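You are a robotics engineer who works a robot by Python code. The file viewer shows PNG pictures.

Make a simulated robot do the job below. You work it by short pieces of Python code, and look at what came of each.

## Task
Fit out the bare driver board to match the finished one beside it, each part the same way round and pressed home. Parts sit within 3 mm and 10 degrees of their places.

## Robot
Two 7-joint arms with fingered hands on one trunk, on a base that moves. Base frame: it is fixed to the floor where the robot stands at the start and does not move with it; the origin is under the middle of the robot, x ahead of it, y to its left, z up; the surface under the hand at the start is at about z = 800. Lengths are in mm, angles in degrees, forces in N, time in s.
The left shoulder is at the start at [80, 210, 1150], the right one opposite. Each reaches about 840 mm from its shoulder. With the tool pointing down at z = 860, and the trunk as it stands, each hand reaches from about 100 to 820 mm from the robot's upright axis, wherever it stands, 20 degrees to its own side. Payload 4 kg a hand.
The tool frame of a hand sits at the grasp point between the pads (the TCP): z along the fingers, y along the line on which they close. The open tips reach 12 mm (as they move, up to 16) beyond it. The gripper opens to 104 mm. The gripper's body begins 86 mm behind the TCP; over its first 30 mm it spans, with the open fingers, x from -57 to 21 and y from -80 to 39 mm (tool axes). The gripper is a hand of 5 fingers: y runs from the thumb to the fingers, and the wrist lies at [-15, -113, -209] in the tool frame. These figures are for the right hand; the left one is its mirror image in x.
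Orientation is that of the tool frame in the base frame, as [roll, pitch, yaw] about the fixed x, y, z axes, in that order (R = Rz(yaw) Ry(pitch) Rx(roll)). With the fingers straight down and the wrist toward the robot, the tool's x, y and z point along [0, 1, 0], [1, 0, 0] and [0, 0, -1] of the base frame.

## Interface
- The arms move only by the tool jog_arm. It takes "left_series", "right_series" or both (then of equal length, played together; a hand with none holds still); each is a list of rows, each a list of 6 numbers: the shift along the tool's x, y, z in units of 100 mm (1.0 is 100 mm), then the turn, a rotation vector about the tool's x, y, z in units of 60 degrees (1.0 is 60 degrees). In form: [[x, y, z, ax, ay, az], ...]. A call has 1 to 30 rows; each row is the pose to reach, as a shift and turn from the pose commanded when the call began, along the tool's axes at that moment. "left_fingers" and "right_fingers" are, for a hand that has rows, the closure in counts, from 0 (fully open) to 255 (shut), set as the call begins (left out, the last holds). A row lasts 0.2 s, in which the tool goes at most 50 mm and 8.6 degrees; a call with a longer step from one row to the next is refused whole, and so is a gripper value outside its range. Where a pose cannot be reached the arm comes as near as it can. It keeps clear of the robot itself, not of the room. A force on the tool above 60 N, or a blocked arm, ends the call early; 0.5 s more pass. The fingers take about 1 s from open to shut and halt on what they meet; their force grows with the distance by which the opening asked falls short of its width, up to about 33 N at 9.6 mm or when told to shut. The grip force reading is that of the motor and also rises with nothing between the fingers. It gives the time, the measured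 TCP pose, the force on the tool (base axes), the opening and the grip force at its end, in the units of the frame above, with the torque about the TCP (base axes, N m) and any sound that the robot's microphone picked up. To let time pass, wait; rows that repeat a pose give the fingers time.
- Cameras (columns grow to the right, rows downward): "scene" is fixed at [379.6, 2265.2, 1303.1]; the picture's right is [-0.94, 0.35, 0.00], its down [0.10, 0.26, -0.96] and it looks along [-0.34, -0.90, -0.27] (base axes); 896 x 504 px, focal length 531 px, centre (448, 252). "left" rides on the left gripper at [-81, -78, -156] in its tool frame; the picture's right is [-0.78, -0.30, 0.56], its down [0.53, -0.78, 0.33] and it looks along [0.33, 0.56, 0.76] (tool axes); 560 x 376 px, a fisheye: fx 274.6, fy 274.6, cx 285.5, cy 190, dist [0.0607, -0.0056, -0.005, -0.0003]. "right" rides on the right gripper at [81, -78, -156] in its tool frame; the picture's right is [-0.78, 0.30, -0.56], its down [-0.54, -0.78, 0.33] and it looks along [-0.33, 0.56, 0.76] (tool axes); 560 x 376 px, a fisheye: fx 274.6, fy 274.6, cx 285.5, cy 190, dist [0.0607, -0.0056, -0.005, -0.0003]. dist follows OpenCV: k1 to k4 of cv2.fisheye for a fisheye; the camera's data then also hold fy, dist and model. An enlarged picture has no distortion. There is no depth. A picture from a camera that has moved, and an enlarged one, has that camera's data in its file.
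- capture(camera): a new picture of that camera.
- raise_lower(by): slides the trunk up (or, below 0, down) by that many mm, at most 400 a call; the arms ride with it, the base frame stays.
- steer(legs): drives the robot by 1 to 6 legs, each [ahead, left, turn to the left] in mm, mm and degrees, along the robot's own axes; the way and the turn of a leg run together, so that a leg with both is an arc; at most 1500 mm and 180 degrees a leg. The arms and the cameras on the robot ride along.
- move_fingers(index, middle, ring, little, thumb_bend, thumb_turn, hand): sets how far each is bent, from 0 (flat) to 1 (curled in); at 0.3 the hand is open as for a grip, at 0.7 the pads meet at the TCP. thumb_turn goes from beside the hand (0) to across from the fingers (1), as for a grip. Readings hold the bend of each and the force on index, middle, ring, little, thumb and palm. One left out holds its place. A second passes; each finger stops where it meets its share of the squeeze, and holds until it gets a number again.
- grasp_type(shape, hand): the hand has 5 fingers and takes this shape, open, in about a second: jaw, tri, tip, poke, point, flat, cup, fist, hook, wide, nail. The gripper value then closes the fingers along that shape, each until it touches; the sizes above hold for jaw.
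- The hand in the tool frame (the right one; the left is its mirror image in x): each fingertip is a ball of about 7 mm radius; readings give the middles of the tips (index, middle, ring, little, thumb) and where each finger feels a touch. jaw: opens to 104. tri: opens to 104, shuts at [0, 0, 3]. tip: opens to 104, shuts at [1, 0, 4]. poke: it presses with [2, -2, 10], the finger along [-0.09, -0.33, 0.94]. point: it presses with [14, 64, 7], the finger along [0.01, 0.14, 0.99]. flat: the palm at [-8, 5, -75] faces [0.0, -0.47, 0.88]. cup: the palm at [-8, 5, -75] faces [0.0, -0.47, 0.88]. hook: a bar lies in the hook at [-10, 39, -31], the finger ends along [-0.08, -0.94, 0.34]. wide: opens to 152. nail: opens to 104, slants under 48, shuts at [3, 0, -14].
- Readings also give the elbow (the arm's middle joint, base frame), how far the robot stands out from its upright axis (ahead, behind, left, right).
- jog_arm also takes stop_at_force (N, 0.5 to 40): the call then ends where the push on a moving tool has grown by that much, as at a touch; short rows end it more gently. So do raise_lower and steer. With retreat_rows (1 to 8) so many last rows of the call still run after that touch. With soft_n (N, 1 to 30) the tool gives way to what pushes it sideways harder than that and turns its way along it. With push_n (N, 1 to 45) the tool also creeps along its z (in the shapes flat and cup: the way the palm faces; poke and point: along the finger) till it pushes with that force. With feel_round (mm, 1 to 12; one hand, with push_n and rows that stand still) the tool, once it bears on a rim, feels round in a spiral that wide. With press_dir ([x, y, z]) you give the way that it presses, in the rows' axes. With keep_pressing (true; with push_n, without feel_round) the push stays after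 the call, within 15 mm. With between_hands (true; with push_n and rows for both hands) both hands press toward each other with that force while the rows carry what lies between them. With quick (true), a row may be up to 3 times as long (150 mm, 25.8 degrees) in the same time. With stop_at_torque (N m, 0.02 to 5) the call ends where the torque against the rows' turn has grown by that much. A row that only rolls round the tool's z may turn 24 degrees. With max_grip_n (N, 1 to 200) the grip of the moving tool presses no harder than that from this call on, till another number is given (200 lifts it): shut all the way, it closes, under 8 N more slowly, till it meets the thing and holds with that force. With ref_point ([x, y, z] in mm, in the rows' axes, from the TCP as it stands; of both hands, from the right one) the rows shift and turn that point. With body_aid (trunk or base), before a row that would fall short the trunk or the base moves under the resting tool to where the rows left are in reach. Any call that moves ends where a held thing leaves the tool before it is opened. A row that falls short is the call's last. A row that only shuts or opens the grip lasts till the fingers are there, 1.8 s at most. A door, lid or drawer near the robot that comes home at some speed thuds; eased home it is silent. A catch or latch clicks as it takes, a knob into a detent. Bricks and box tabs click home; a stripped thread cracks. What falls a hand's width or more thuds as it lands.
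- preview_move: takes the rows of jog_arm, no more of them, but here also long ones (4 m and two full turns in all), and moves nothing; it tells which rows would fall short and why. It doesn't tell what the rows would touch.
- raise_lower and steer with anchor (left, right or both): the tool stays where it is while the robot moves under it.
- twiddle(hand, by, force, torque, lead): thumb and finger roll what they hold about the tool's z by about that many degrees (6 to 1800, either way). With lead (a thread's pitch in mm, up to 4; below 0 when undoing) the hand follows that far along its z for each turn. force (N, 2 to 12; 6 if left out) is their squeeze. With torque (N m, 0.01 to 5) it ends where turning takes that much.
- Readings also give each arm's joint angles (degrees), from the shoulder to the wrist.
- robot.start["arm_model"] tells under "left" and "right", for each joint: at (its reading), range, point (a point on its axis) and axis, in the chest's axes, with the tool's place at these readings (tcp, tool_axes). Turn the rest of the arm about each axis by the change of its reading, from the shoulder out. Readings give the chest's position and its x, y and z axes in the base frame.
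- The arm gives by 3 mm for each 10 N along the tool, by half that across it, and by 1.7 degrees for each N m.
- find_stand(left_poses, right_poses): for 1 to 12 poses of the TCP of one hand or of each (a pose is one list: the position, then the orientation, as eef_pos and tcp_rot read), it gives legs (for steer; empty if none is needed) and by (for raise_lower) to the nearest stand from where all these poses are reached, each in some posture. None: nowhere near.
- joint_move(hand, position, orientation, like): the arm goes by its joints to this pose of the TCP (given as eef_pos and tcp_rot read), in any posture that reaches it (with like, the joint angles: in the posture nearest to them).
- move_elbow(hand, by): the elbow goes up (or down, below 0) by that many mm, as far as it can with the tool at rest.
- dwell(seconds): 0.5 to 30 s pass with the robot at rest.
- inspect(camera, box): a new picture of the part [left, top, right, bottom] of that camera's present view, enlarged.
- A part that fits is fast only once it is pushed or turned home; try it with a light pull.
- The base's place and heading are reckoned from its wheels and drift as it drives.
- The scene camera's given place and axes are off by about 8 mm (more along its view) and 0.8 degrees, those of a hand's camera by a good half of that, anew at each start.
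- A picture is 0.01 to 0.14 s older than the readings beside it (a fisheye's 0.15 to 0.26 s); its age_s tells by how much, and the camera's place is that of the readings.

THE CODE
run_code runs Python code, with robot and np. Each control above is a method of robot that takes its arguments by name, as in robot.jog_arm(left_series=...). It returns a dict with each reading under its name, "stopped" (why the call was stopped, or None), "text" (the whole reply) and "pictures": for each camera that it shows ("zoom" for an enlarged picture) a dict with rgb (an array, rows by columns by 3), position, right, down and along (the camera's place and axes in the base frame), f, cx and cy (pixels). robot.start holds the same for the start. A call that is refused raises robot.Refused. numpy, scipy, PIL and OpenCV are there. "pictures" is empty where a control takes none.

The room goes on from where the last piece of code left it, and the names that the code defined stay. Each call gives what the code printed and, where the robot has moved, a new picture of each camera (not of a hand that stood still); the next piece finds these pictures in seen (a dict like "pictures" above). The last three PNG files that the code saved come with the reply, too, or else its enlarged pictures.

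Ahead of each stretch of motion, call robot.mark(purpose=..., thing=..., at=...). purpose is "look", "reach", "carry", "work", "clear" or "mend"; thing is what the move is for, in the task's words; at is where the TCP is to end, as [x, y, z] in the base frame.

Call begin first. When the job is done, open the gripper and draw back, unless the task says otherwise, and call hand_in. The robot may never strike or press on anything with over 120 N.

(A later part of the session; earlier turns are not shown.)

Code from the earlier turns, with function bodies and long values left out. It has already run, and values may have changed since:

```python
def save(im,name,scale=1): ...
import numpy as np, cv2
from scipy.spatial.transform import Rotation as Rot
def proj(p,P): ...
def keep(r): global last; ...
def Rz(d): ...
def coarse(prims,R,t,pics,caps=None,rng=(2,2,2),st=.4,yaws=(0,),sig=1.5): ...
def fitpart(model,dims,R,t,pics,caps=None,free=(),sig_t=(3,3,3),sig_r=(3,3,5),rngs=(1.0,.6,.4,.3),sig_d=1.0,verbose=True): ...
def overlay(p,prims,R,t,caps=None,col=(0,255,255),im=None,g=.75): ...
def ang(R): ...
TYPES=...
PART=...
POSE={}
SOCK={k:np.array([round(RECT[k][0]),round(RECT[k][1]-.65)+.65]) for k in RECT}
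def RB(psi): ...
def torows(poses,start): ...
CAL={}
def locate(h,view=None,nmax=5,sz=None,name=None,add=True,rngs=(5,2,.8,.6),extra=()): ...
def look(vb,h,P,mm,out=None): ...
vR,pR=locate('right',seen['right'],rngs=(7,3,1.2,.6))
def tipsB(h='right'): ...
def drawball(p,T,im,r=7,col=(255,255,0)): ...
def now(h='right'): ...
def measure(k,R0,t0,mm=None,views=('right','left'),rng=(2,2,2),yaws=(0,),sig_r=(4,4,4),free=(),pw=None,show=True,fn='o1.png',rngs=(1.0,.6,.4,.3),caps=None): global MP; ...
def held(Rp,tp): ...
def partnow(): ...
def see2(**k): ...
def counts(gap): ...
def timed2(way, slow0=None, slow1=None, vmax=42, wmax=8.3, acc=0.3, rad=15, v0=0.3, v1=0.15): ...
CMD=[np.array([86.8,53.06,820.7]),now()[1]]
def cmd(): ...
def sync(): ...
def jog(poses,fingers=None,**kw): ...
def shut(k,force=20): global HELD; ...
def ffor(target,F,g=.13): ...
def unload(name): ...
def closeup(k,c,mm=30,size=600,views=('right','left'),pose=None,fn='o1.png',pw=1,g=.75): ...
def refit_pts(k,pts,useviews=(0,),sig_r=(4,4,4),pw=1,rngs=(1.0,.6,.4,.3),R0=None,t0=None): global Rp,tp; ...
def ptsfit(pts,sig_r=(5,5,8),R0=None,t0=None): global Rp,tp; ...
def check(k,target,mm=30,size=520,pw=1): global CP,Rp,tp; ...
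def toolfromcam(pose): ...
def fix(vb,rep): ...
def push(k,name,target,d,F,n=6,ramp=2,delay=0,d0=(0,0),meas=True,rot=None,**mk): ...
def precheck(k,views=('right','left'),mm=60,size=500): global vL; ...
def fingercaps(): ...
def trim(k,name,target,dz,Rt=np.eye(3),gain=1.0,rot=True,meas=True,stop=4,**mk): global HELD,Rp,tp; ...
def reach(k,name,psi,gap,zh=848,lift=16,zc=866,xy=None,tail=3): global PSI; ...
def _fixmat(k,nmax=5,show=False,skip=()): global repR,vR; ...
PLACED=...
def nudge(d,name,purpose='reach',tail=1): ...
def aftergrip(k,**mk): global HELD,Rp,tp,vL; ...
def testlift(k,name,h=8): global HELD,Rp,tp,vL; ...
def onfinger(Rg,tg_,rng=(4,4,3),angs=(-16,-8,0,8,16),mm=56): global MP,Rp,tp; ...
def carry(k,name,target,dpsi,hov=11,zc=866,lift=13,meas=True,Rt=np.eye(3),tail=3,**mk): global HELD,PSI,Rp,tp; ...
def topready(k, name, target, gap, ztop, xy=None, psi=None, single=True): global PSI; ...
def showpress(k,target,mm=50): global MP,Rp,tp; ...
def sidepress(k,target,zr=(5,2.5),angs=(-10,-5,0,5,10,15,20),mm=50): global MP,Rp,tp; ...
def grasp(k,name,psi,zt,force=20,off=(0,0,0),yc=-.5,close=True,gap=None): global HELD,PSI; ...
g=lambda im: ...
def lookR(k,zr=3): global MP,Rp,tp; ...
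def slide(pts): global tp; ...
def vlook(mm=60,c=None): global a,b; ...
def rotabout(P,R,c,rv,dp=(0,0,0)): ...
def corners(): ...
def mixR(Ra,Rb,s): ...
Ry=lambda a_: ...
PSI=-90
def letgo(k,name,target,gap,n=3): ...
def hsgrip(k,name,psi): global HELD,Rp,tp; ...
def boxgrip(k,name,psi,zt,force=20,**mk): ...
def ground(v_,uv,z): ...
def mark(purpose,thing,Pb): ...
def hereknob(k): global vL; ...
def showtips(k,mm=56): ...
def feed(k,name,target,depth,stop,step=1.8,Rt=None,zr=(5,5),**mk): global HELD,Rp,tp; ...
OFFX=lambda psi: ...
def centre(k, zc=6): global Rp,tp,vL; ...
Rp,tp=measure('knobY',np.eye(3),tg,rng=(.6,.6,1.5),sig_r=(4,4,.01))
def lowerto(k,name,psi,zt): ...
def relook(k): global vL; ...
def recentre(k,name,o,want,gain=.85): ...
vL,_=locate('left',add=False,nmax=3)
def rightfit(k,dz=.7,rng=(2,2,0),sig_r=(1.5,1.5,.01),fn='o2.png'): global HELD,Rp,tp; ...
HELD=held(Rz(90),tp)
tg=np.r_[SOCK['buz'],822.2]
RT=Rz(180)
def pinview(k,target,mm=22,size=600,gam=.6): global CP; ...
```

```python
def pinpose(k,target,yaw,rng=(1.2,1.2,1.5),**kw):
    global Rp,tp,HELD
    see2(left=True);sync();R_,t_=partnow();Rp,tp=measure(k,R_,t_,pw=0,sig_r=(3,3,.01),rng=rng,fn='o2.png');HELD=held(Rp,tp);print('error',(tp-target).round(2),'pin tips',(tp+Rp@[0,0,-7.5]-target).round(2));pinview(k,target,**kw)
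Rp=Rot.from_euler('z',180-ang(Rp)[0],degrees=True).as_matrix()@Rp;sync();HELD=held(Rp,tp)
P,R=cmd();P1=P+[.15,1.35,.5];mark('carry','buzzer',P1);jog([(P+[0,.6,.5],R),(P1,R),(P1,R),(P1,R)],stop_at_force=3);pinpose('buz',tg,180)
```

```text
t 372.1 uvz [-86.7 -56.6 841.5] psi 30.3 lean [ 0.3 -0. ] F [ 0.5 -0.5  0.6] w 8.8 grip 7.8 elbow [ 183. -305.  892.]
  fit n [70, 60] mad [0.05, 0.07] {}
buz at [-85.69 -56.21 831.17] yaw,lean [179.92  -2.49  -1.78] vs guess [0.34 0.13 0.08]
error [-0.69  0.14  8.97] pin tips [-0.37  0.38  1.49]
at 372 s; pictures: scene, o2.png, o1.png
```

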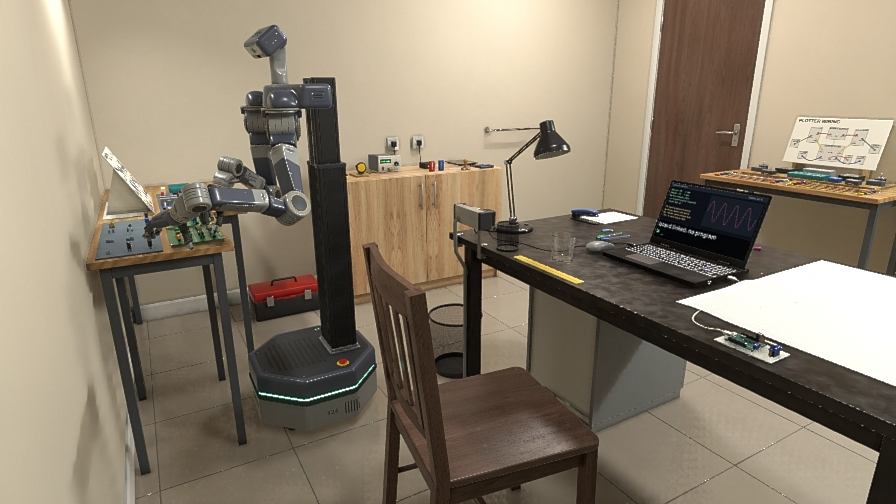

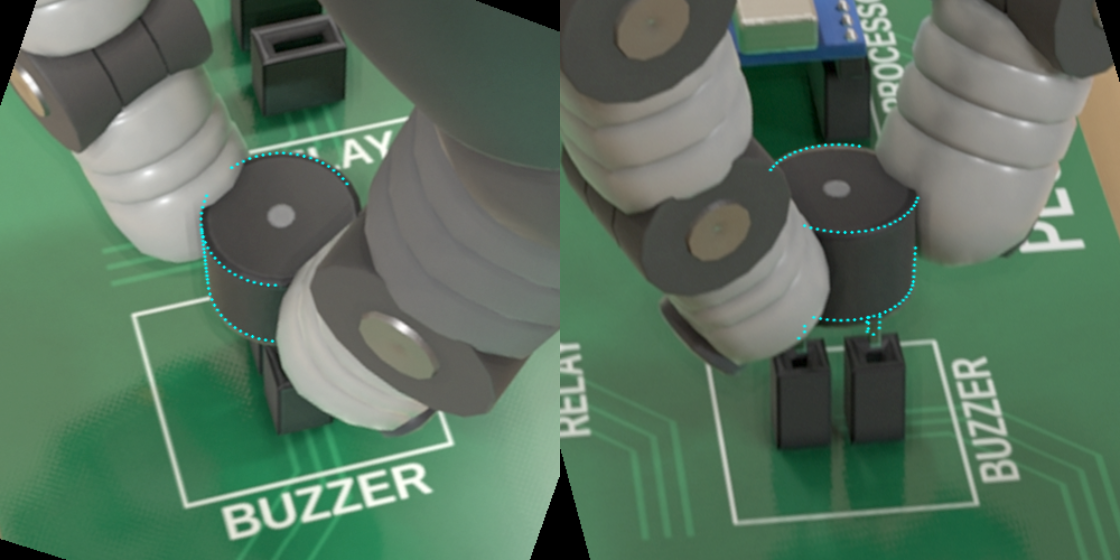

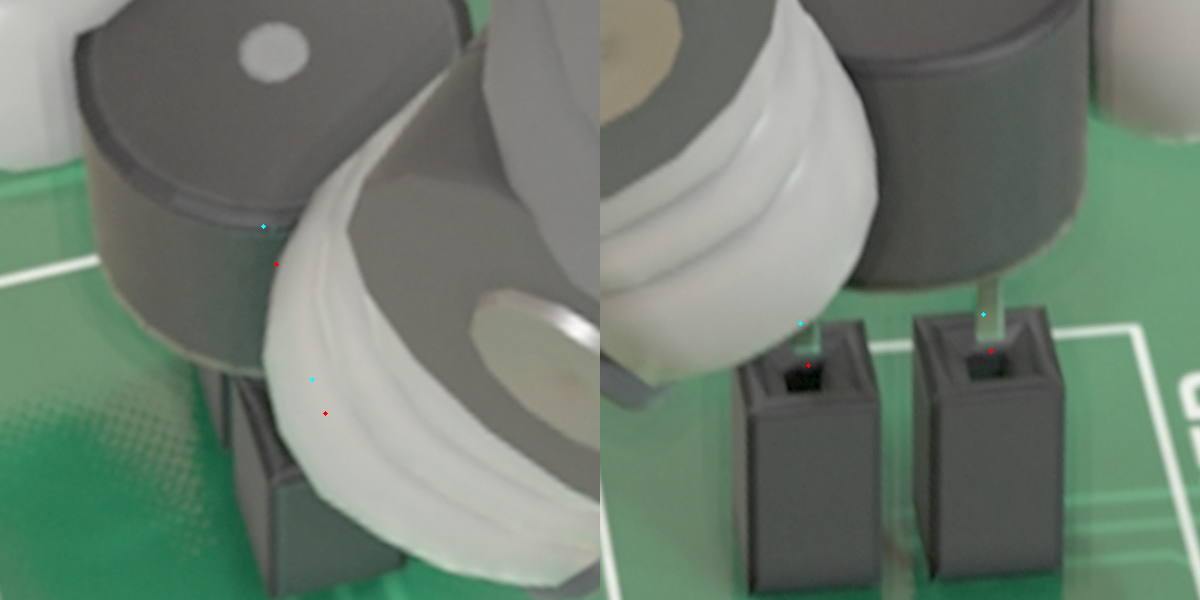

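```python
def feed2(k,name,target,e,depth,stop,step=1.3,rot=None,**mk):
    global HELD,Rp,tp
    sync();HELD=held(Rp,tp);P0,R0=cmd();Pe=P0+np.r_[e,0];Re=R0
    if rot is not None: Pe,Re=rotabout(Pe,R0,tp+np.r_[e,-7],rot)
    ff=np.r_[ffor(target,stop*.6,.11),0];n=int(np.ceil(depth/step))
    ps=[(Pe-[0,0,.3],Re)]+[(Pe-[0,0,depth*(i+1)/n]+ff*(i+1)/n,Re) for i in range(n)];ps+=[ps[-1]]*2
    mark('work',name,Pe-[0,0,tp[2]-target[2]]);jog(ps,stop_at_force=stop);print(last.get('right_mean force'),last.get('right_touch'))
    see2(left=True);Rg,t_=partnow();Rp,tp=measure(k,Rg,np.r_[target[:2],t_[2]+.8],rng=(.9,.9,2.4),**mk);print('error',(tp-target).round(2),'tips in part',((tipsB()[[0,4]]-tp)@Rp).round(1))
feed2('buz','buzzer',tg,(.5,0),10,5,pw=0,sig_r=(3,3,.01))
```

```text
t 374.3 uvz [-84.8 -54.  836.4] psi 30.2 lean [0.3 0. ] F [-0.9  0.9  0.8] w 8.8 grip 7.1 elbow [ 186. -305.  892.]
   !! ["stopped in row 8 (right hand): the force on the tool changed by as much as was asked; the commanded pose now lies on the row's line, as far along as the tool got"]
None [[-0.5, 7.0, 3.8], None, None, None, [-1.1, -6.8, 2.9]]
  fit n [75, 60] mad [0.05, 0.06] {}
buz at [-84.5  -55.95 827.61] yaw,lean [179.9    4.13   1.15] vs guess [ 0.5   0.4  -0.85]
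error [0.5  0.4  5.41] tips in part [[ 7.2 -9.3  5.3]
 [-5.3 10.8  7.3]]
at 374 s; pictures: scene, right, o1.png
```

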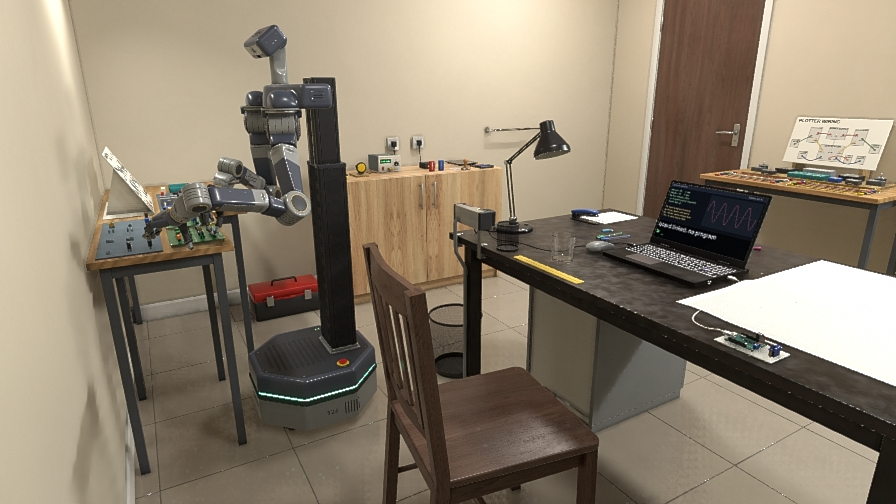

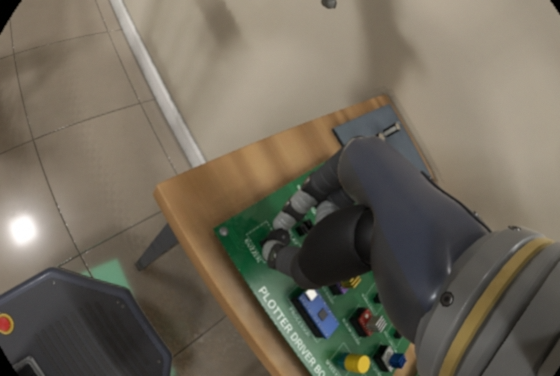

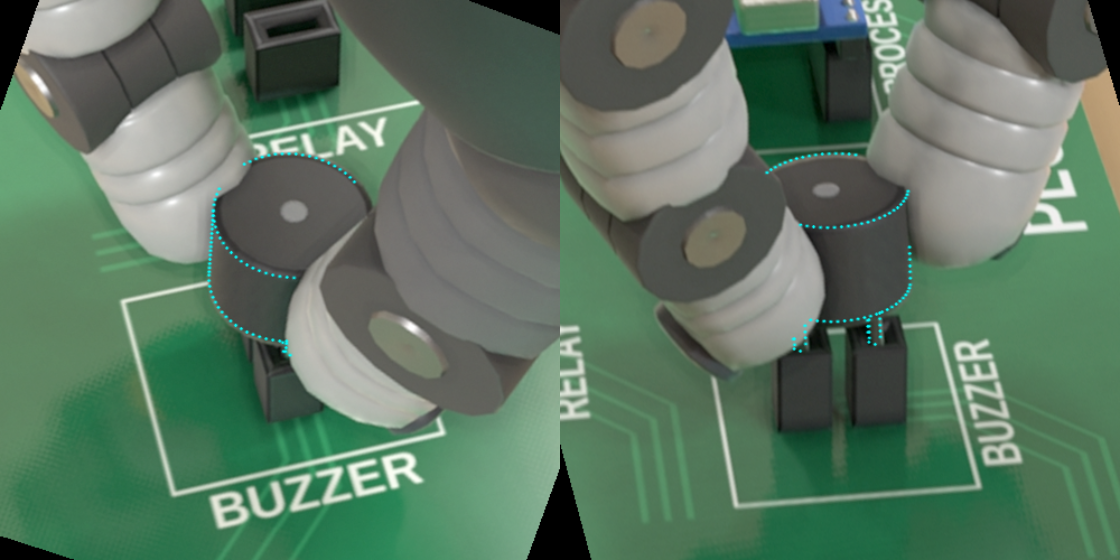

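```python
def stroke(k,name,target,e,depth,stop,grip=None,F=None,**mk):
    global HELD,Rp,tp
    sync();HELD=held(Rp,tp);P0,R0=cmd();Pe=P0+np.r_[e,0];ff=np.r_[ffor(target,F or stop*.7,.11),0];n=int(np.ceil(depth/1.1))
    ps=[(Pe-[0,0,.3],R0)]+[(Pe-[0,0,depth*(i+1)/n]+ff*(i+1)/n,R0) for i in range(n)];ps+=[ps[-1]]*2
    mark('work',name,Pe-[0,0,tp[2]-target[2]])
    jog(ps,stop_at_force=stop) if grip is None else jog(ps,255,stop_at_force=stop,max_grip_n=grip)
    print(last.get('right_mean force'),last.get('right_touch'))
    see2(left=True);Rg,t_=partnow();Rp,tp=measure(k,Rg,np.r_[target[:2],t_[2]+1.2],rng=(.9,.9,2.4),**mk);print('error',(tp-target).round(2),'tips in part',((tipsB()[[0,4]]-tp)@Rp).round(1))
stroke('buz','buzzer',tg,(-.8,-.4),5.5,10,grip=11,pw=0,sig_r=(3,3,.01))
```

```text
t 376.0 uvz [-85.6 -57.8 836.9] psi 30.1 lean [ 0.2 -0. ] F [-0.6  0.8  6.2] w 11.4 grip 11.1 elbow [ 190. -310.  891.]
[0.28, 0.38, 6.02] [[1.1, 7.2, 3.8], None, None, None, [-1.1, -5.3, 1.7]]
  fit n [72, 57] mad [0.05, 0.05] {}
buz at [-85.32 -56.56 827.26] yaw,lean [179.94  -1.19  -1.73] vs guess [-0.32 -0.21  0.47]
error [-0.32 -0.21  5.06] tips in part [[ 7.7 -8.9  4.2]
 [-4.8  9.8  5.7]]
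at 376 s; pictures: scene, o1.png
```

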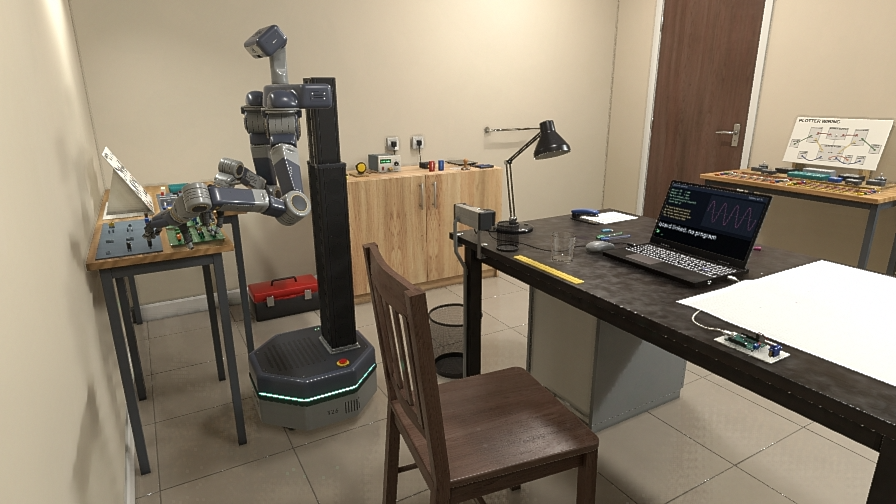

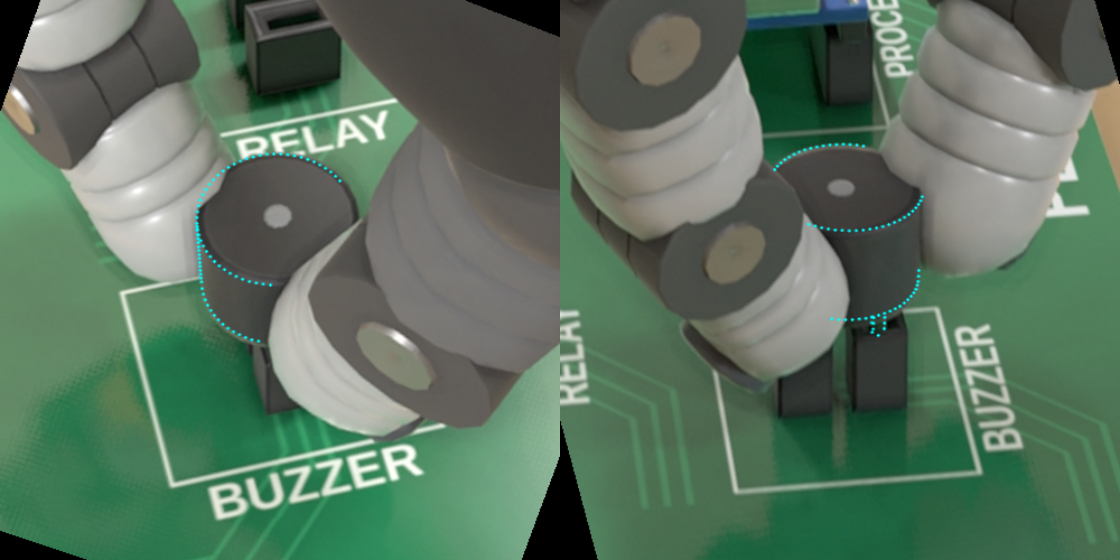

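```python
def release(k,name,target,gap,dz,**mk):
    global Rp,tp
    P,R=now();F=CAL['T'][1]@np.array(last.get('right_mean force') or last['right_force']);mark('work',name,P+[0,0,1]);Q=P+[0,0,.6];jog([((Q+CMD[0])/2,CMD[1])]+[(Q,CMD[1])]*4,counts(gap))
    see2(left=True);Rp,tp=measure(k,Rp,tp,rng=(1.5,1.5,1),yaws=[(0,0,0),(0,8,0),(0,-8,0)],**mk);print('error',(tp-target).round(2),'tips in part',((tipsB()[[0,4]]-tp)@Rp).round(1))
release('buz','buzzer',tg,21,5,pw=0,sig_r=(5,5,.01))
```

```text
t 377.5 uvz [-83.3 -56.8 834.9] psi 30.2 lean [0.3 0. ] F [-0.5 -0.  -0.2] w 20.1 grip 0.0 elbow [ 188. -308.  890.]
  fit n [123, 118] mad [0.09, 0.06] {}
buz at [-85.01 -56.6  826.59] yaw,lean [179.95   1.08   1.41] vs guess [ 0.31 -0.05 -0.67]
error [-0.01 -0.25  4.39] tips in part [[  9.2 -13.3   4.9]
 [ -8.2  15.4   6.9]]
at 377 s; pictures: scene, right, o1.png
```

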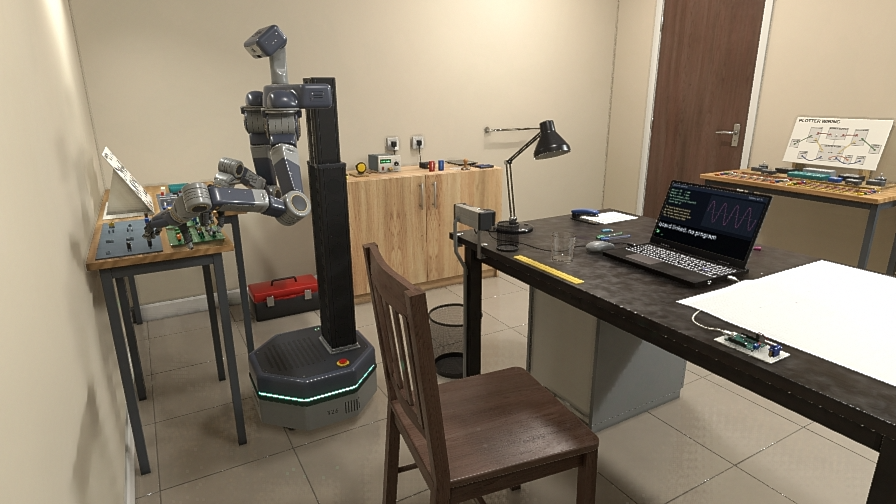

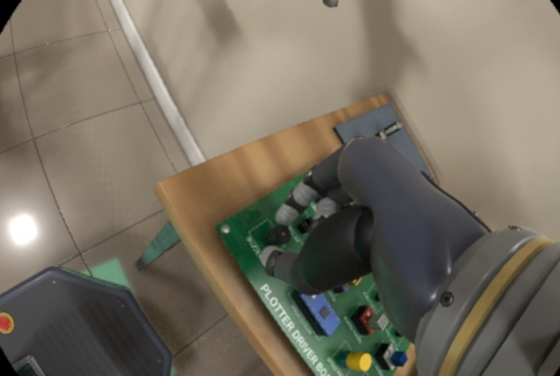

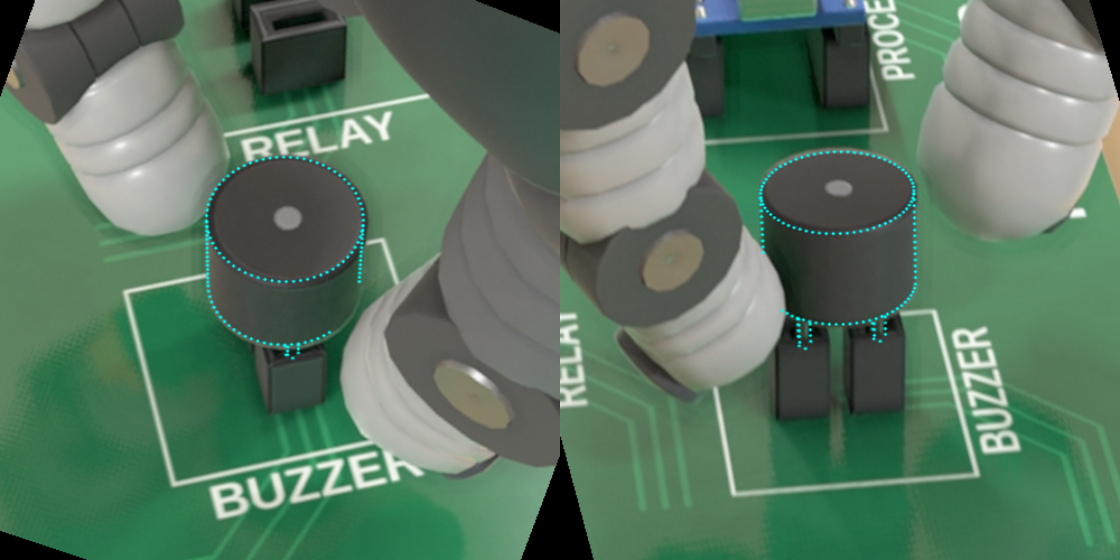

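```python
def overtop(k,name,target,ztop,psi=None,grip=6):
    global PSI
    psi=PSI if psi is None else psi;Rg=RB(psi);sync();P,R=cmd();Ph=np.r_[target[:2],ztop+12+4]-Rg@[.3,-1,0];mark('work',name,Ph-[0,0,5])
    jog(timed2([(P,R),(np.r_[P[:2],Ph[2]-5],R,3),(Ph+[0,0,1],Rg)],vmax=9,acc=.6,v0=.6,v1=.8));PSI=psi
    jog([(Ph,Rg)]*4,255,max_grip_n=grip);see2(left=True);sync();T=tipsB()[[0,4]];e=(np.asarray(target)-T.mean(0))[:2];print('tips',T.round(1),'off',e.round(2))
    ims=[]
    for v_,h in((vR,'right'),(vL,'left')):
        p=look(v_,h,np.r_[target[:2],ztop],50,500);im=p['rgb'].copy();drawball(p,T[0],im,6.9);drawball(p,T[1],im,7.6);ims.append(im)
    save(np.hstack(ims),'o1.png');return e
e=overtop('buz','buzzer',tg,836.4)
```

```text
t 378.4 uvz [-87.4 -57.  853.7] psi 30.2 lean [0.3 0. ] F [-0.2  0.2  0. ] w 20.6 grip 0.0 elbow [ 178. -303.  892.]
t 379.7 uvz [-87.2 -56.7 851.8] psi 30.2 lean [ 0.3 -0.1] F [-0.2 -0.7 -0. ] w 0.2 grip 5.9 elbow [ 178. -303.  892.]
tips [[-88.6 -52.9 848.4]
 [-82.3 -62.3 849.5]] off [0.48 1.25]
at 380 s; pictures: scene, right, o1.png
```

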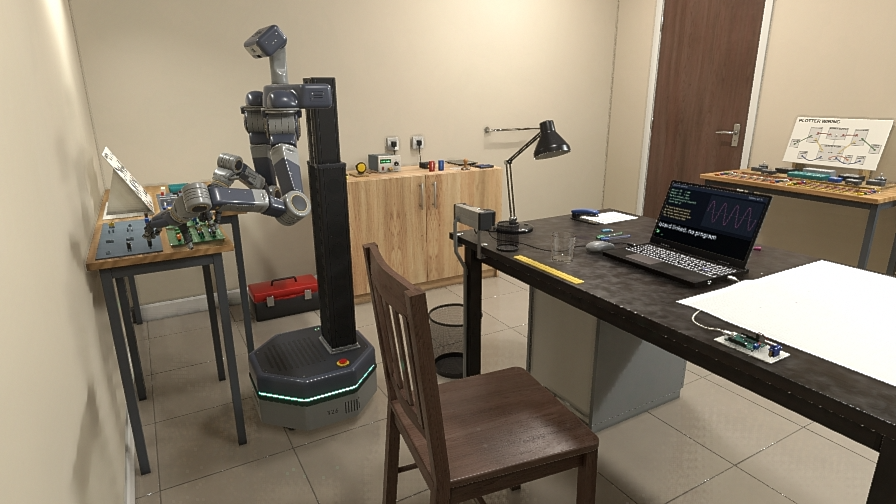

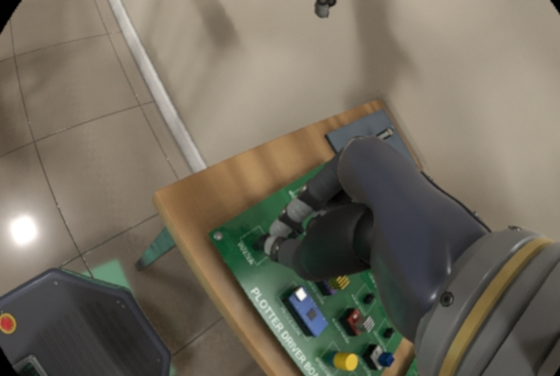

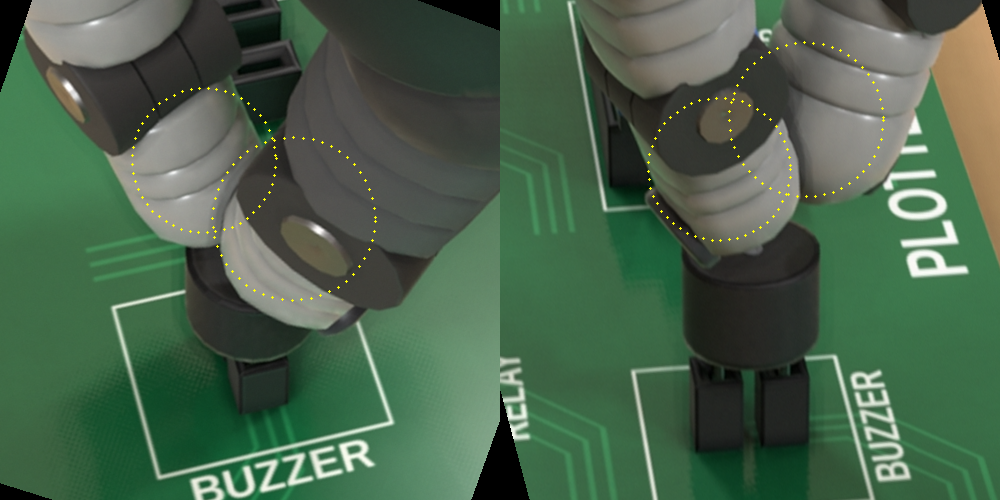

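```python
push('buz','buzzer',tg,ffor(tg,16,.10),16,n=13,ramp=5,delay=2,d0=(.2,2.0),meas=False)
see2(left=True);Rp,tp=measure('buz',RT,tg+[0,0,2],rng=(1.2,1.2,3),pw=0,sig_r=(5,5,.01),yaws=[(0,0,0),(0,8,0),(0,-8,0)]);print('error',(tp-tg).round(2))
```

```text
t 382.4 uvz [-86.2 -54.  842.8] psi 30.3 lean [-0.3  0.4] F [ 0.2 -3.4 16.2] w 0.2 grip 5.3 elbow [ 190. -308.  892.]
   !! ['heard: snap']
mean F [ 0.4 -2.8 16. ]
  fit n [55, 77] mad [0.05, 0.06] {}
buz at [-85.31 -56.45 821.67] yaw,lean [-180.      1.58   -0.29] vs guess [-0.31 -0.1  -2.53]
error [-0.31 -0.1  -0.53]
at 382 s; pictures: scene, right, o1.png
```

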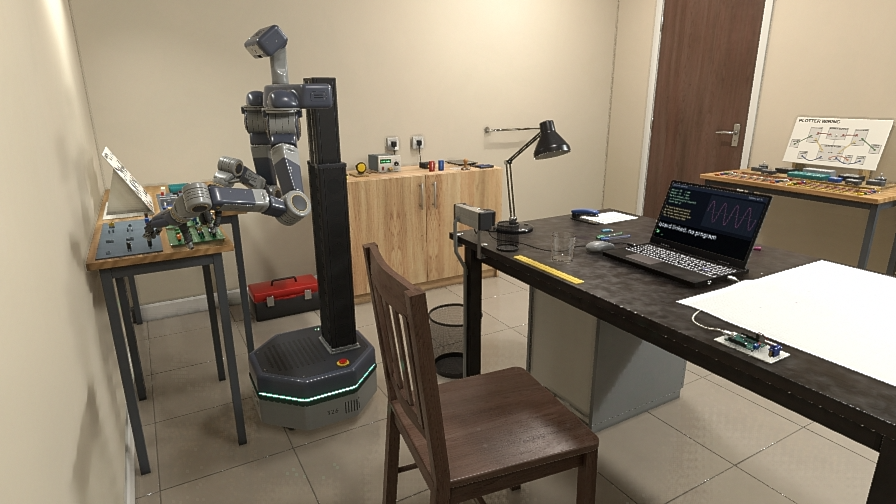

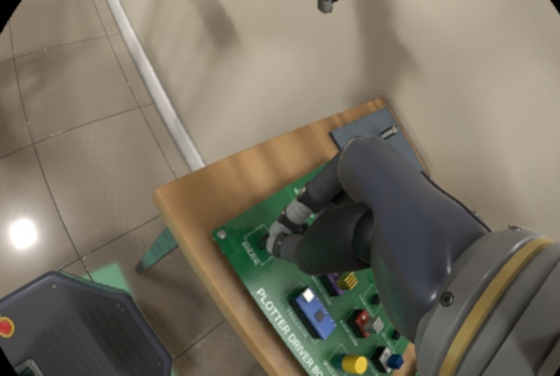

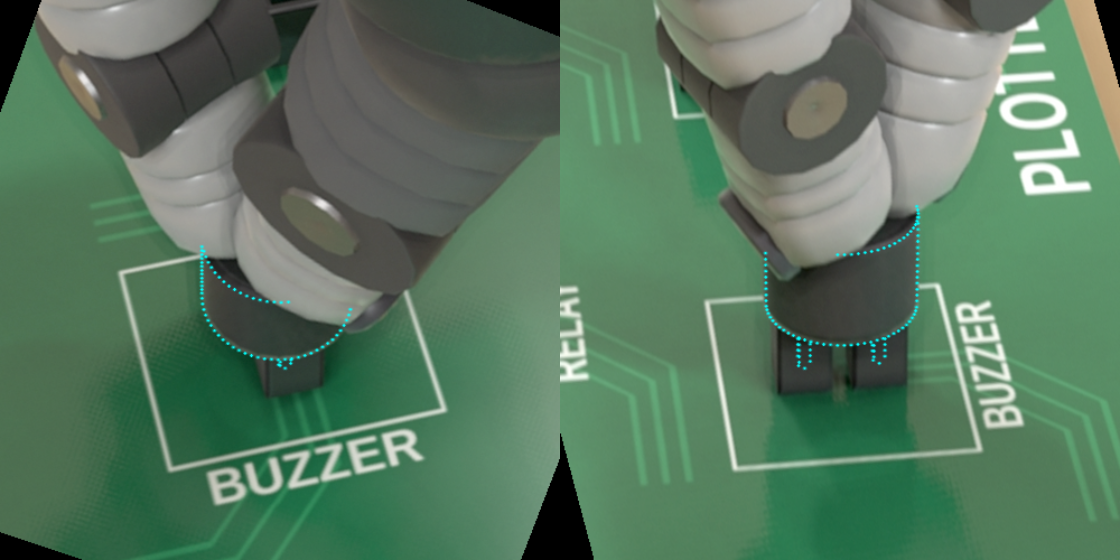

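```python
def liftoff(k,name,target):
    PLACED[k]=(np.eye(3),np.asarray(target,float).copy())
    P,R=now();mark('clear',name,P+[0,0,5]);jog([(np.r_[(P[:2]+CMD[0][:2])/2,(CMD[0][2]+P[2])/2+1],CMD[1]),(P+[0,0,4],CMD[1])])
liftoff('buz','buzzer',tg)
reach('fuseR','red fuse',0,14,zh=846,lift=10,zc=868)
o=lowerto('fuseR','red fuse',0,828.4)
for ps_ in (-90,-80,-70,90):
    r=robot.preview_move(right_series=torows([(now()[0]+[0,0,30],RB(0)),(np.array([295,264.65,860]),RB(ps_)),(np.array([295,264.65,828]),RB(ps_))],cmd()));print(ps_,r['text'][:300])
```

```text
t 383.3 uvz [-84.8 -54.1 845.4] psi 30.2 lean [-0.  -0.1] F [ 0.1 -0.3 -0. ] w 0.2 grip 6.1 elbow [ 180. -305.  894.]
t 387.7 uvz [214.3 146.3 845.2] psi 0.0 lean [-0.1 -0.1] F [ 0.2  0.6 -0.7] w 11.6 grip 0.1 elbow [ 146. -219.  911.]
mat fix [-0.93 -0.3  -0.52 -0.01  0.01  0.01] [('fuseR', 0.0)]
hand - asked [ 0.5   2.59 -2.44]
t 389.0 uvz [217.5 144.  827.6] psi -0.0 lean [-0.  0.] F [ 0.6 -0.1  0.3] w 11.6 grip 0.1 elbow [ 146. -231.  908.]
mat fix [ 0.19  0.18  0.18  0.   -0.   -0.  ] [('fuseR', 0.0)]
part in tool axes [ 0.87 -0.22 12.13] tips [1.1, 12.5, 4.3] [0.5, -14.1, 2.3]
-90 every row is in reach
right fingertips at the last pose, as now bent (base frame): [[928.0, -50.0, 822.0], [916.0, -35.0, 874.0], [899.0, -35.0, 881.0], [888.0, -36.0, 888.0], [922.0, -22.0, 823.0]]
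-80 every row is in reach
right fingertips at the last pose, as now bent (base frame): [[930.0, -49.0, 822.0], [916.0, -36.0, 874.0], [899.0, -39.0, 881.0], [888.0, -42.0, 888.0], [920.0, -23.0, 823.0]]
-70 every row is in reach
right fingertips at the last pose, as now bent (base frame): [[932.0, -48.0, 822.0], [916.0, -38.0, 874.0], [900.0, -44.0, 881.0], [890.0, -49.0, 888.0], [917.0, -24.0, 823.0]]
90 right hand would fall short: row 2, 3 (row 2: joint 4 at its end (1 is at the shoulder); short by 14.0 mm and 8.0 degrees; no clear posture reaches the last pose from here; it does with the base 100.0 mm ahead and 0.0 to the left; it does with the tool turned by [5.0, -30.0, 0.0] degrees about the b
at 389 s; pictures: scene, right, o1.png
```

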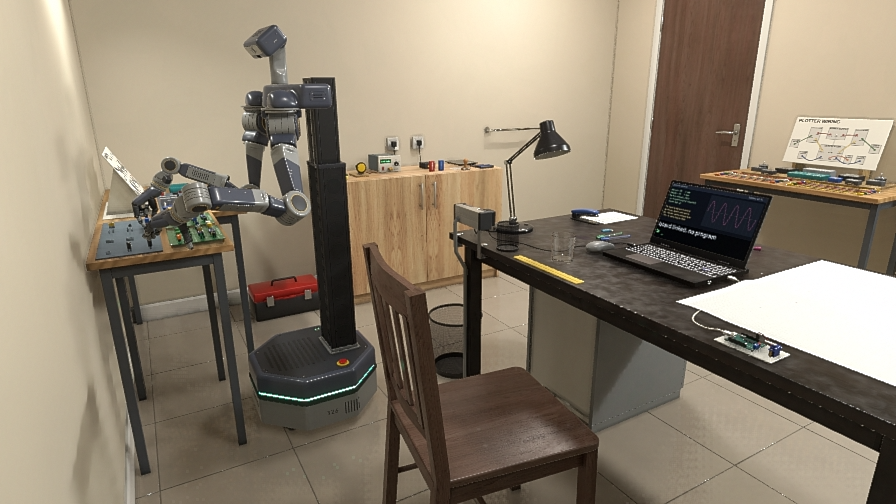

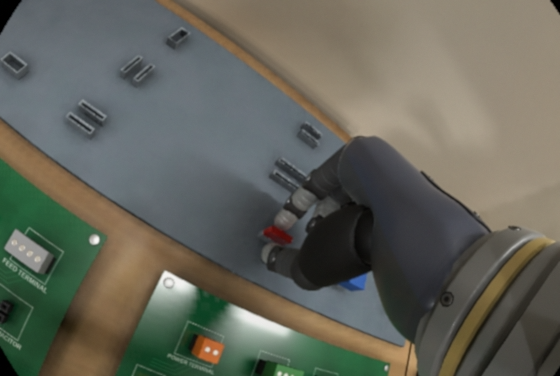

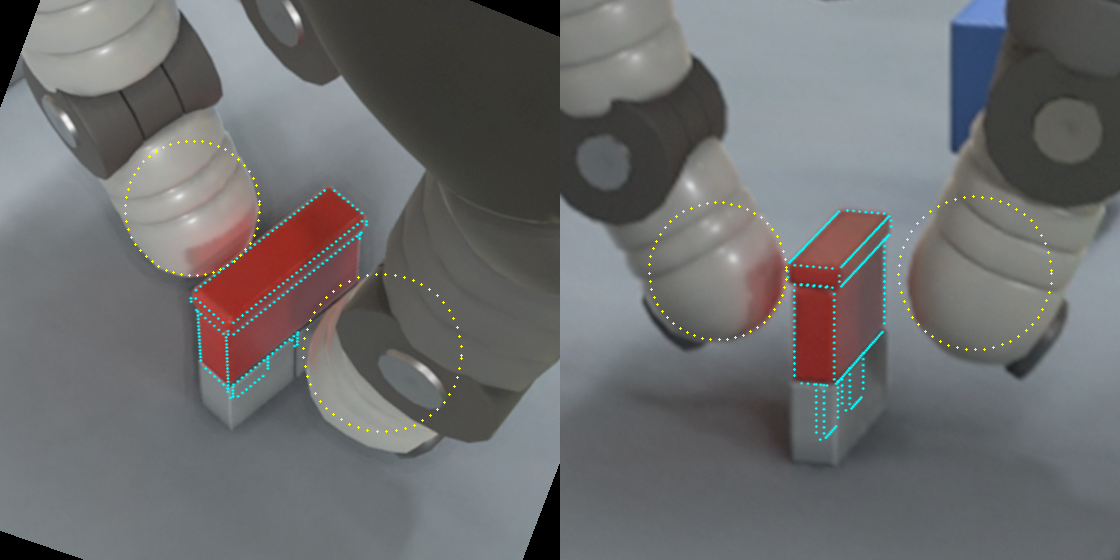

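```python
ok=shut('fuseR',9);aftergrip('fuseR',rng=(2,2,1.5),yaws=(0,4,-4));print('tips in part',((tipsB()[[0,4]]-tp)@Rp).round(1))
tg=np.r_[SOCK['fuseR'],822.2]
if last['right_gripper_force']>2.5 and np.abs(ang(Rp)).max()<8: carry('fuseR','red fuse',tg,0,hov=12,zc=870,lift=14,pw=1,yaws=[(0,0,0),(0,0,6),(0,0,-6),(0,0,12),(0,0,-12)])
```

```text
t 389.9 uvz [215.8 145.2 828.3] psi -0.1 lean [-0.1  0.2] F [-0.2  1.7 -0.9] w 0.1 grip 9.0 elbow [ 146. -231.  908.]
touch [[1.3, 2.1, 4.2], None, None, None, [0.5, -2.5, 1.3]] tips [1.4, 6.9, 4.8] [0.4, -8.8, 3.6]
mat fix [0. 0. 0. 0. 0. 0.] []
  fit n [95, 115] mad [0.05, 0.05] {}
fuseR at [214.79 144.1  816.34] yaw,lean [ 0.23 -0.48 -3.72] vs guess [-0.21 -0.55 -0.56]
in hand [ 0.82 -0.86 11.74]
tips in part [[-0.5  8.2  6.4]
 [ 0.5 -7.4  8.6]]
t 393.3 uvz [-54.9  19.9 846.9] psi -0.5 lean [-0.7 -3.8] F [0.5 0.9 0.4] w 0.9 grip 9.0 elbow [ 122. -285.  905.]
  fit n [85, 126] mad [0.06, 0.09] {}
fuseR at [-54.3   16.73 837.44] yaw,lean [4.31 0.36 5.32] vs guess [0.68 0.03 0.62]
error to socket [ 1.7  -0.92 15.24] hand-asked [ 1.05 -0.92  2.61] in hand [ 0.15 -0.87 11.1 ]
at 393 s; pictures: scene, right, o2.png, o1.png
```

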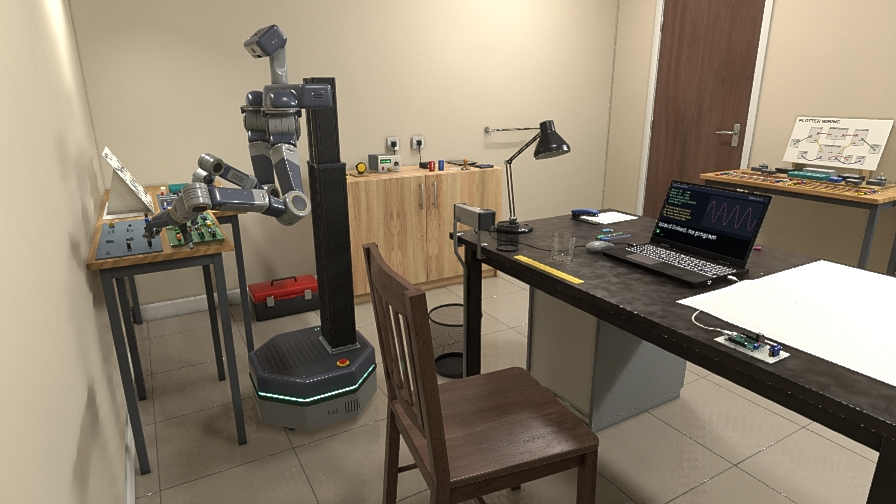

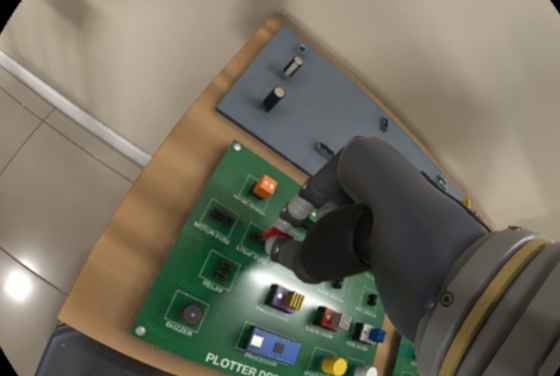

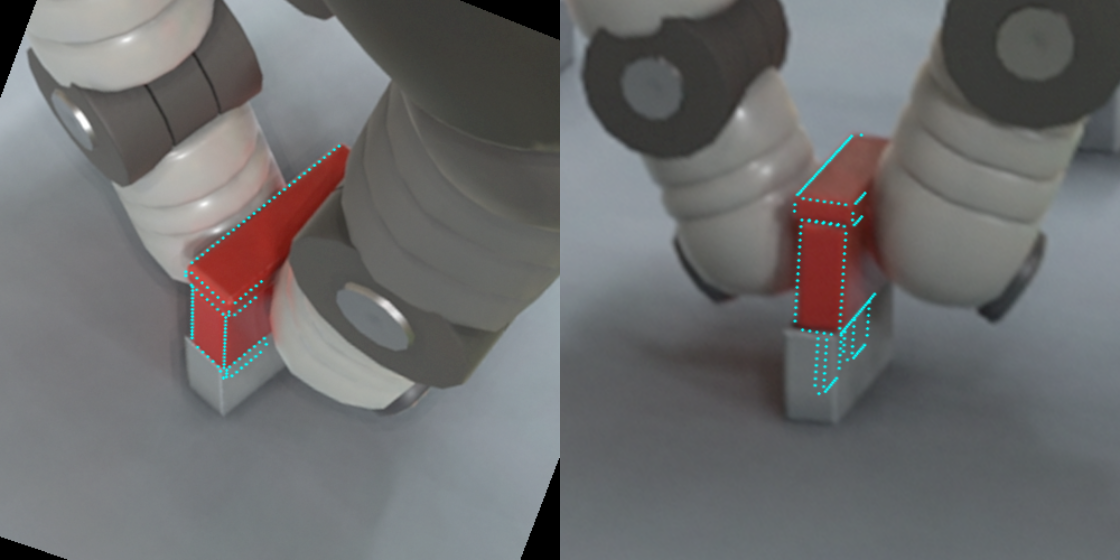

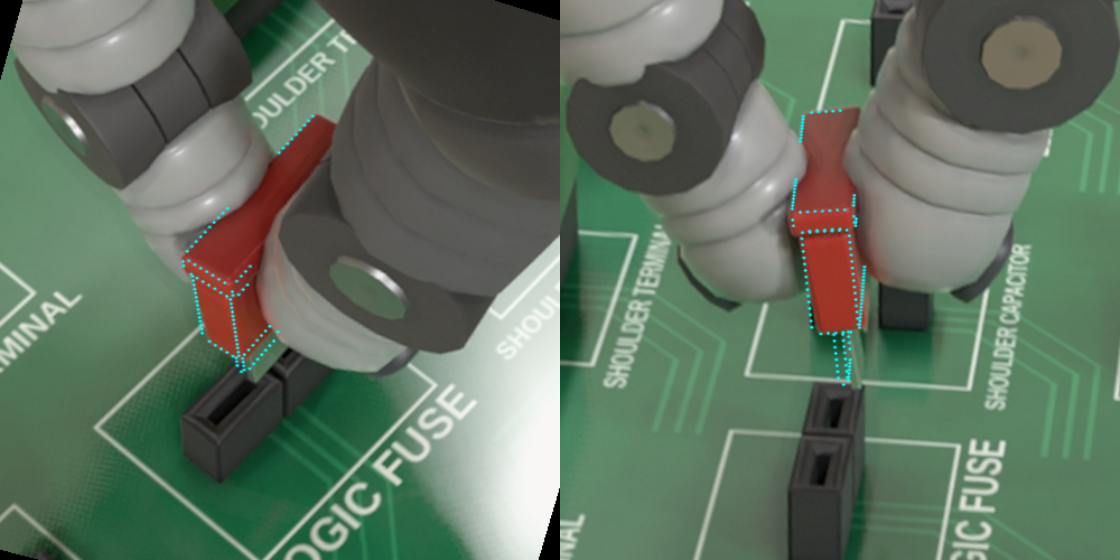

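```python
trim('fuseR','red fuse',tg,10,pw=1,stop=3,yaws=[(0,0,0),(0,0,3),(0,0,-3)]);print(last['right_fingertips'][0],last['right_fingertips'][4])
CP=[look(v_,h,tg+[0,0,5],26,600) for v_,h in((vR,'right'),(vL,'left'))];save(np.hstack([g(q['rgb']) for q in CP]),'o2.png')
```

```text
t 394.7 uvz [-56.1  15.4 842.5] psi -4.9 lean [-0.5  1.7] F [ 0.1 -0.4 -0.3] w 0.9 grip 9.0 elbow [ 136. -287.  902.]
  fit n [91, 117] mad [0.09, 0.1] {}
fuseR at [-56.45  16.22 830.67] yaw,lean [0.06 0.44 1.49] vs guess [-0.06 -0.33  0.  ]
error to socket [-0.45 -1.43  8.47] hand-asked [-0.33 -1.11 -1.53] asked move [-1.73 -0.12 -5.13] in hand [ 0.18 -1.21 11.09]
[0.7, 6.1, 4.2] [0.0, -8.1, 1.5]
at 395 s; pictures: scene, right, o1.png, o2.png
```

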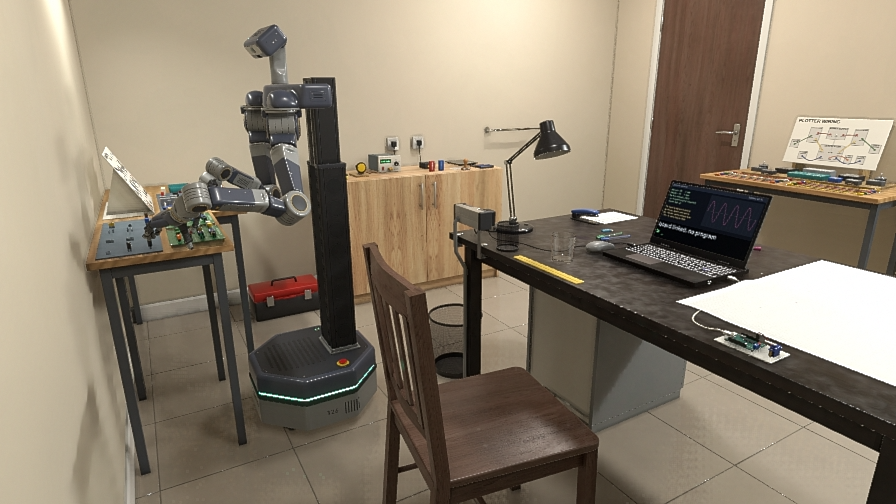

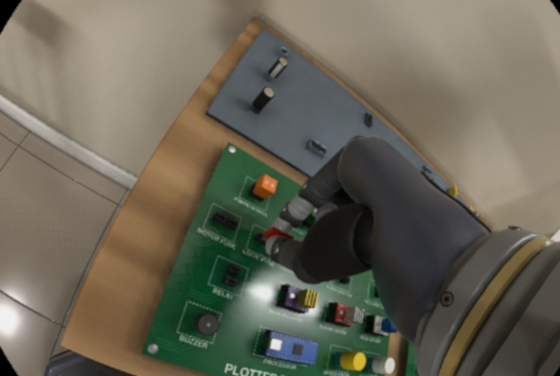

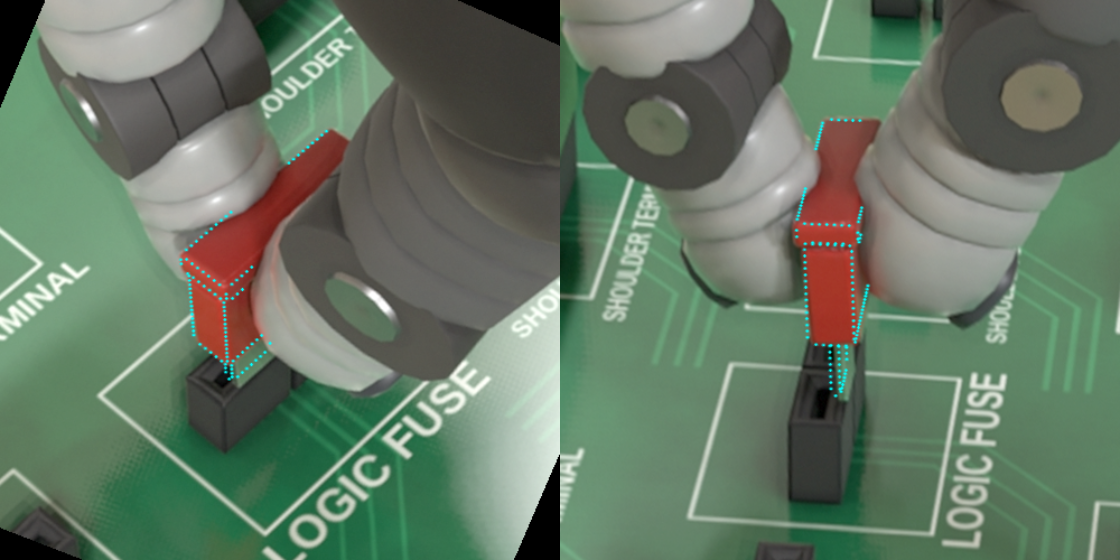

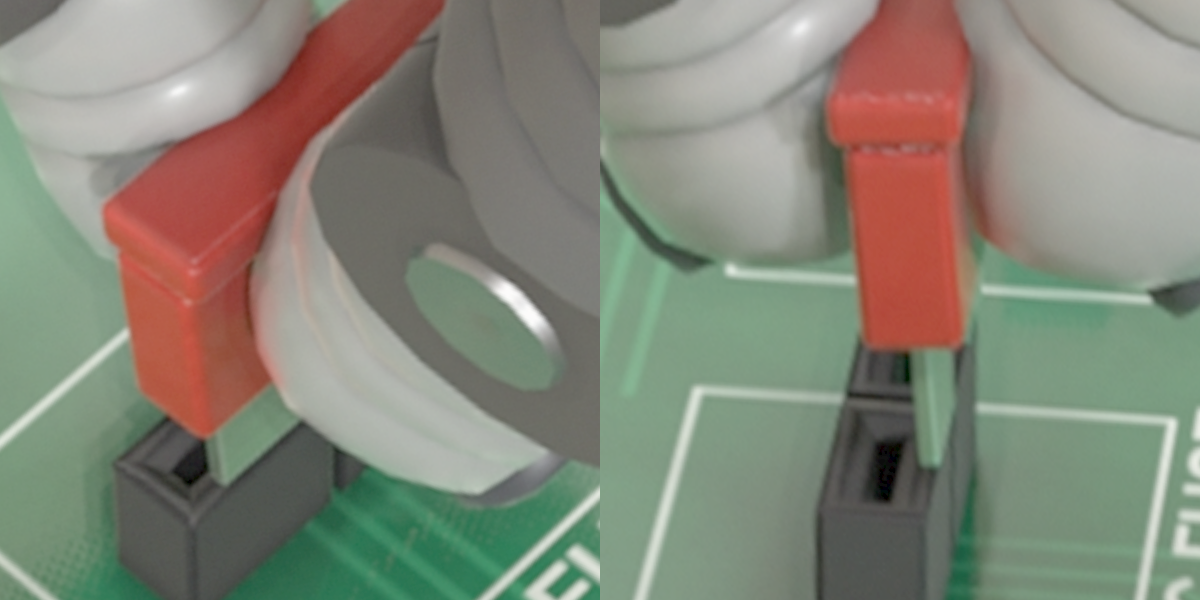

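```python
def adjust(k,name,target,dp,rot=(0,0,0),mm=26,**mk):
    global HELD,Rp,tp,CP
    sync();HELD=held(Rp,tp);P0,R0=cmd();P1,R1=rotabout(P0,R0,tp+[0,0,-7],rot,np.asarray(dp,float));mark('carry',name,P1)
    jog([((P0+P1)/2,mixR(R0,R1,.5))]+[(P1,R1)]*3,stop_at_force=3);see2(left=True)
    Rp,tp=measure(k,*partnow(),rng=(1.3,1.3,1.5),**mk);print('error',(tp-target).round(2),'tips',(tp+Rp@[0,0,-7]-target).round(2))
    CP=[look(v_,h,np.asarray(target)+[0,0,5],mm,600) for v_,h in((vR,'right'),(vL,'left'))];save(np.hstack([g(q['rgb']) for q in CP]),'o2.png')
adjust('fuseR','red fuse',tg,(.35,2.0,0),(3,0,0),pw=1,sig_r=(6,4,4))
```

```text
t 395.7 uvz [-57.4  18.8 841.5] psi -4.8 lean [-0.4  4.7] F [-0.7 -0.3 -0. ] w 0.9 grip 8.9 elbow [ 142. -295.  897.]
  fit n [98, 128] mad [0.08, 0.06] {}
fuseR at [-57.18  17.3  830.78] yaw,lean [-0.37  0.08  0.78] vs guess [-0.06 -0.46  0.11]
error [-1.18 -0.35  8.58] tips [-1.19 -0.45  1.58]
at 396 s; pictures: scene, right, o1.png, o2.png
```

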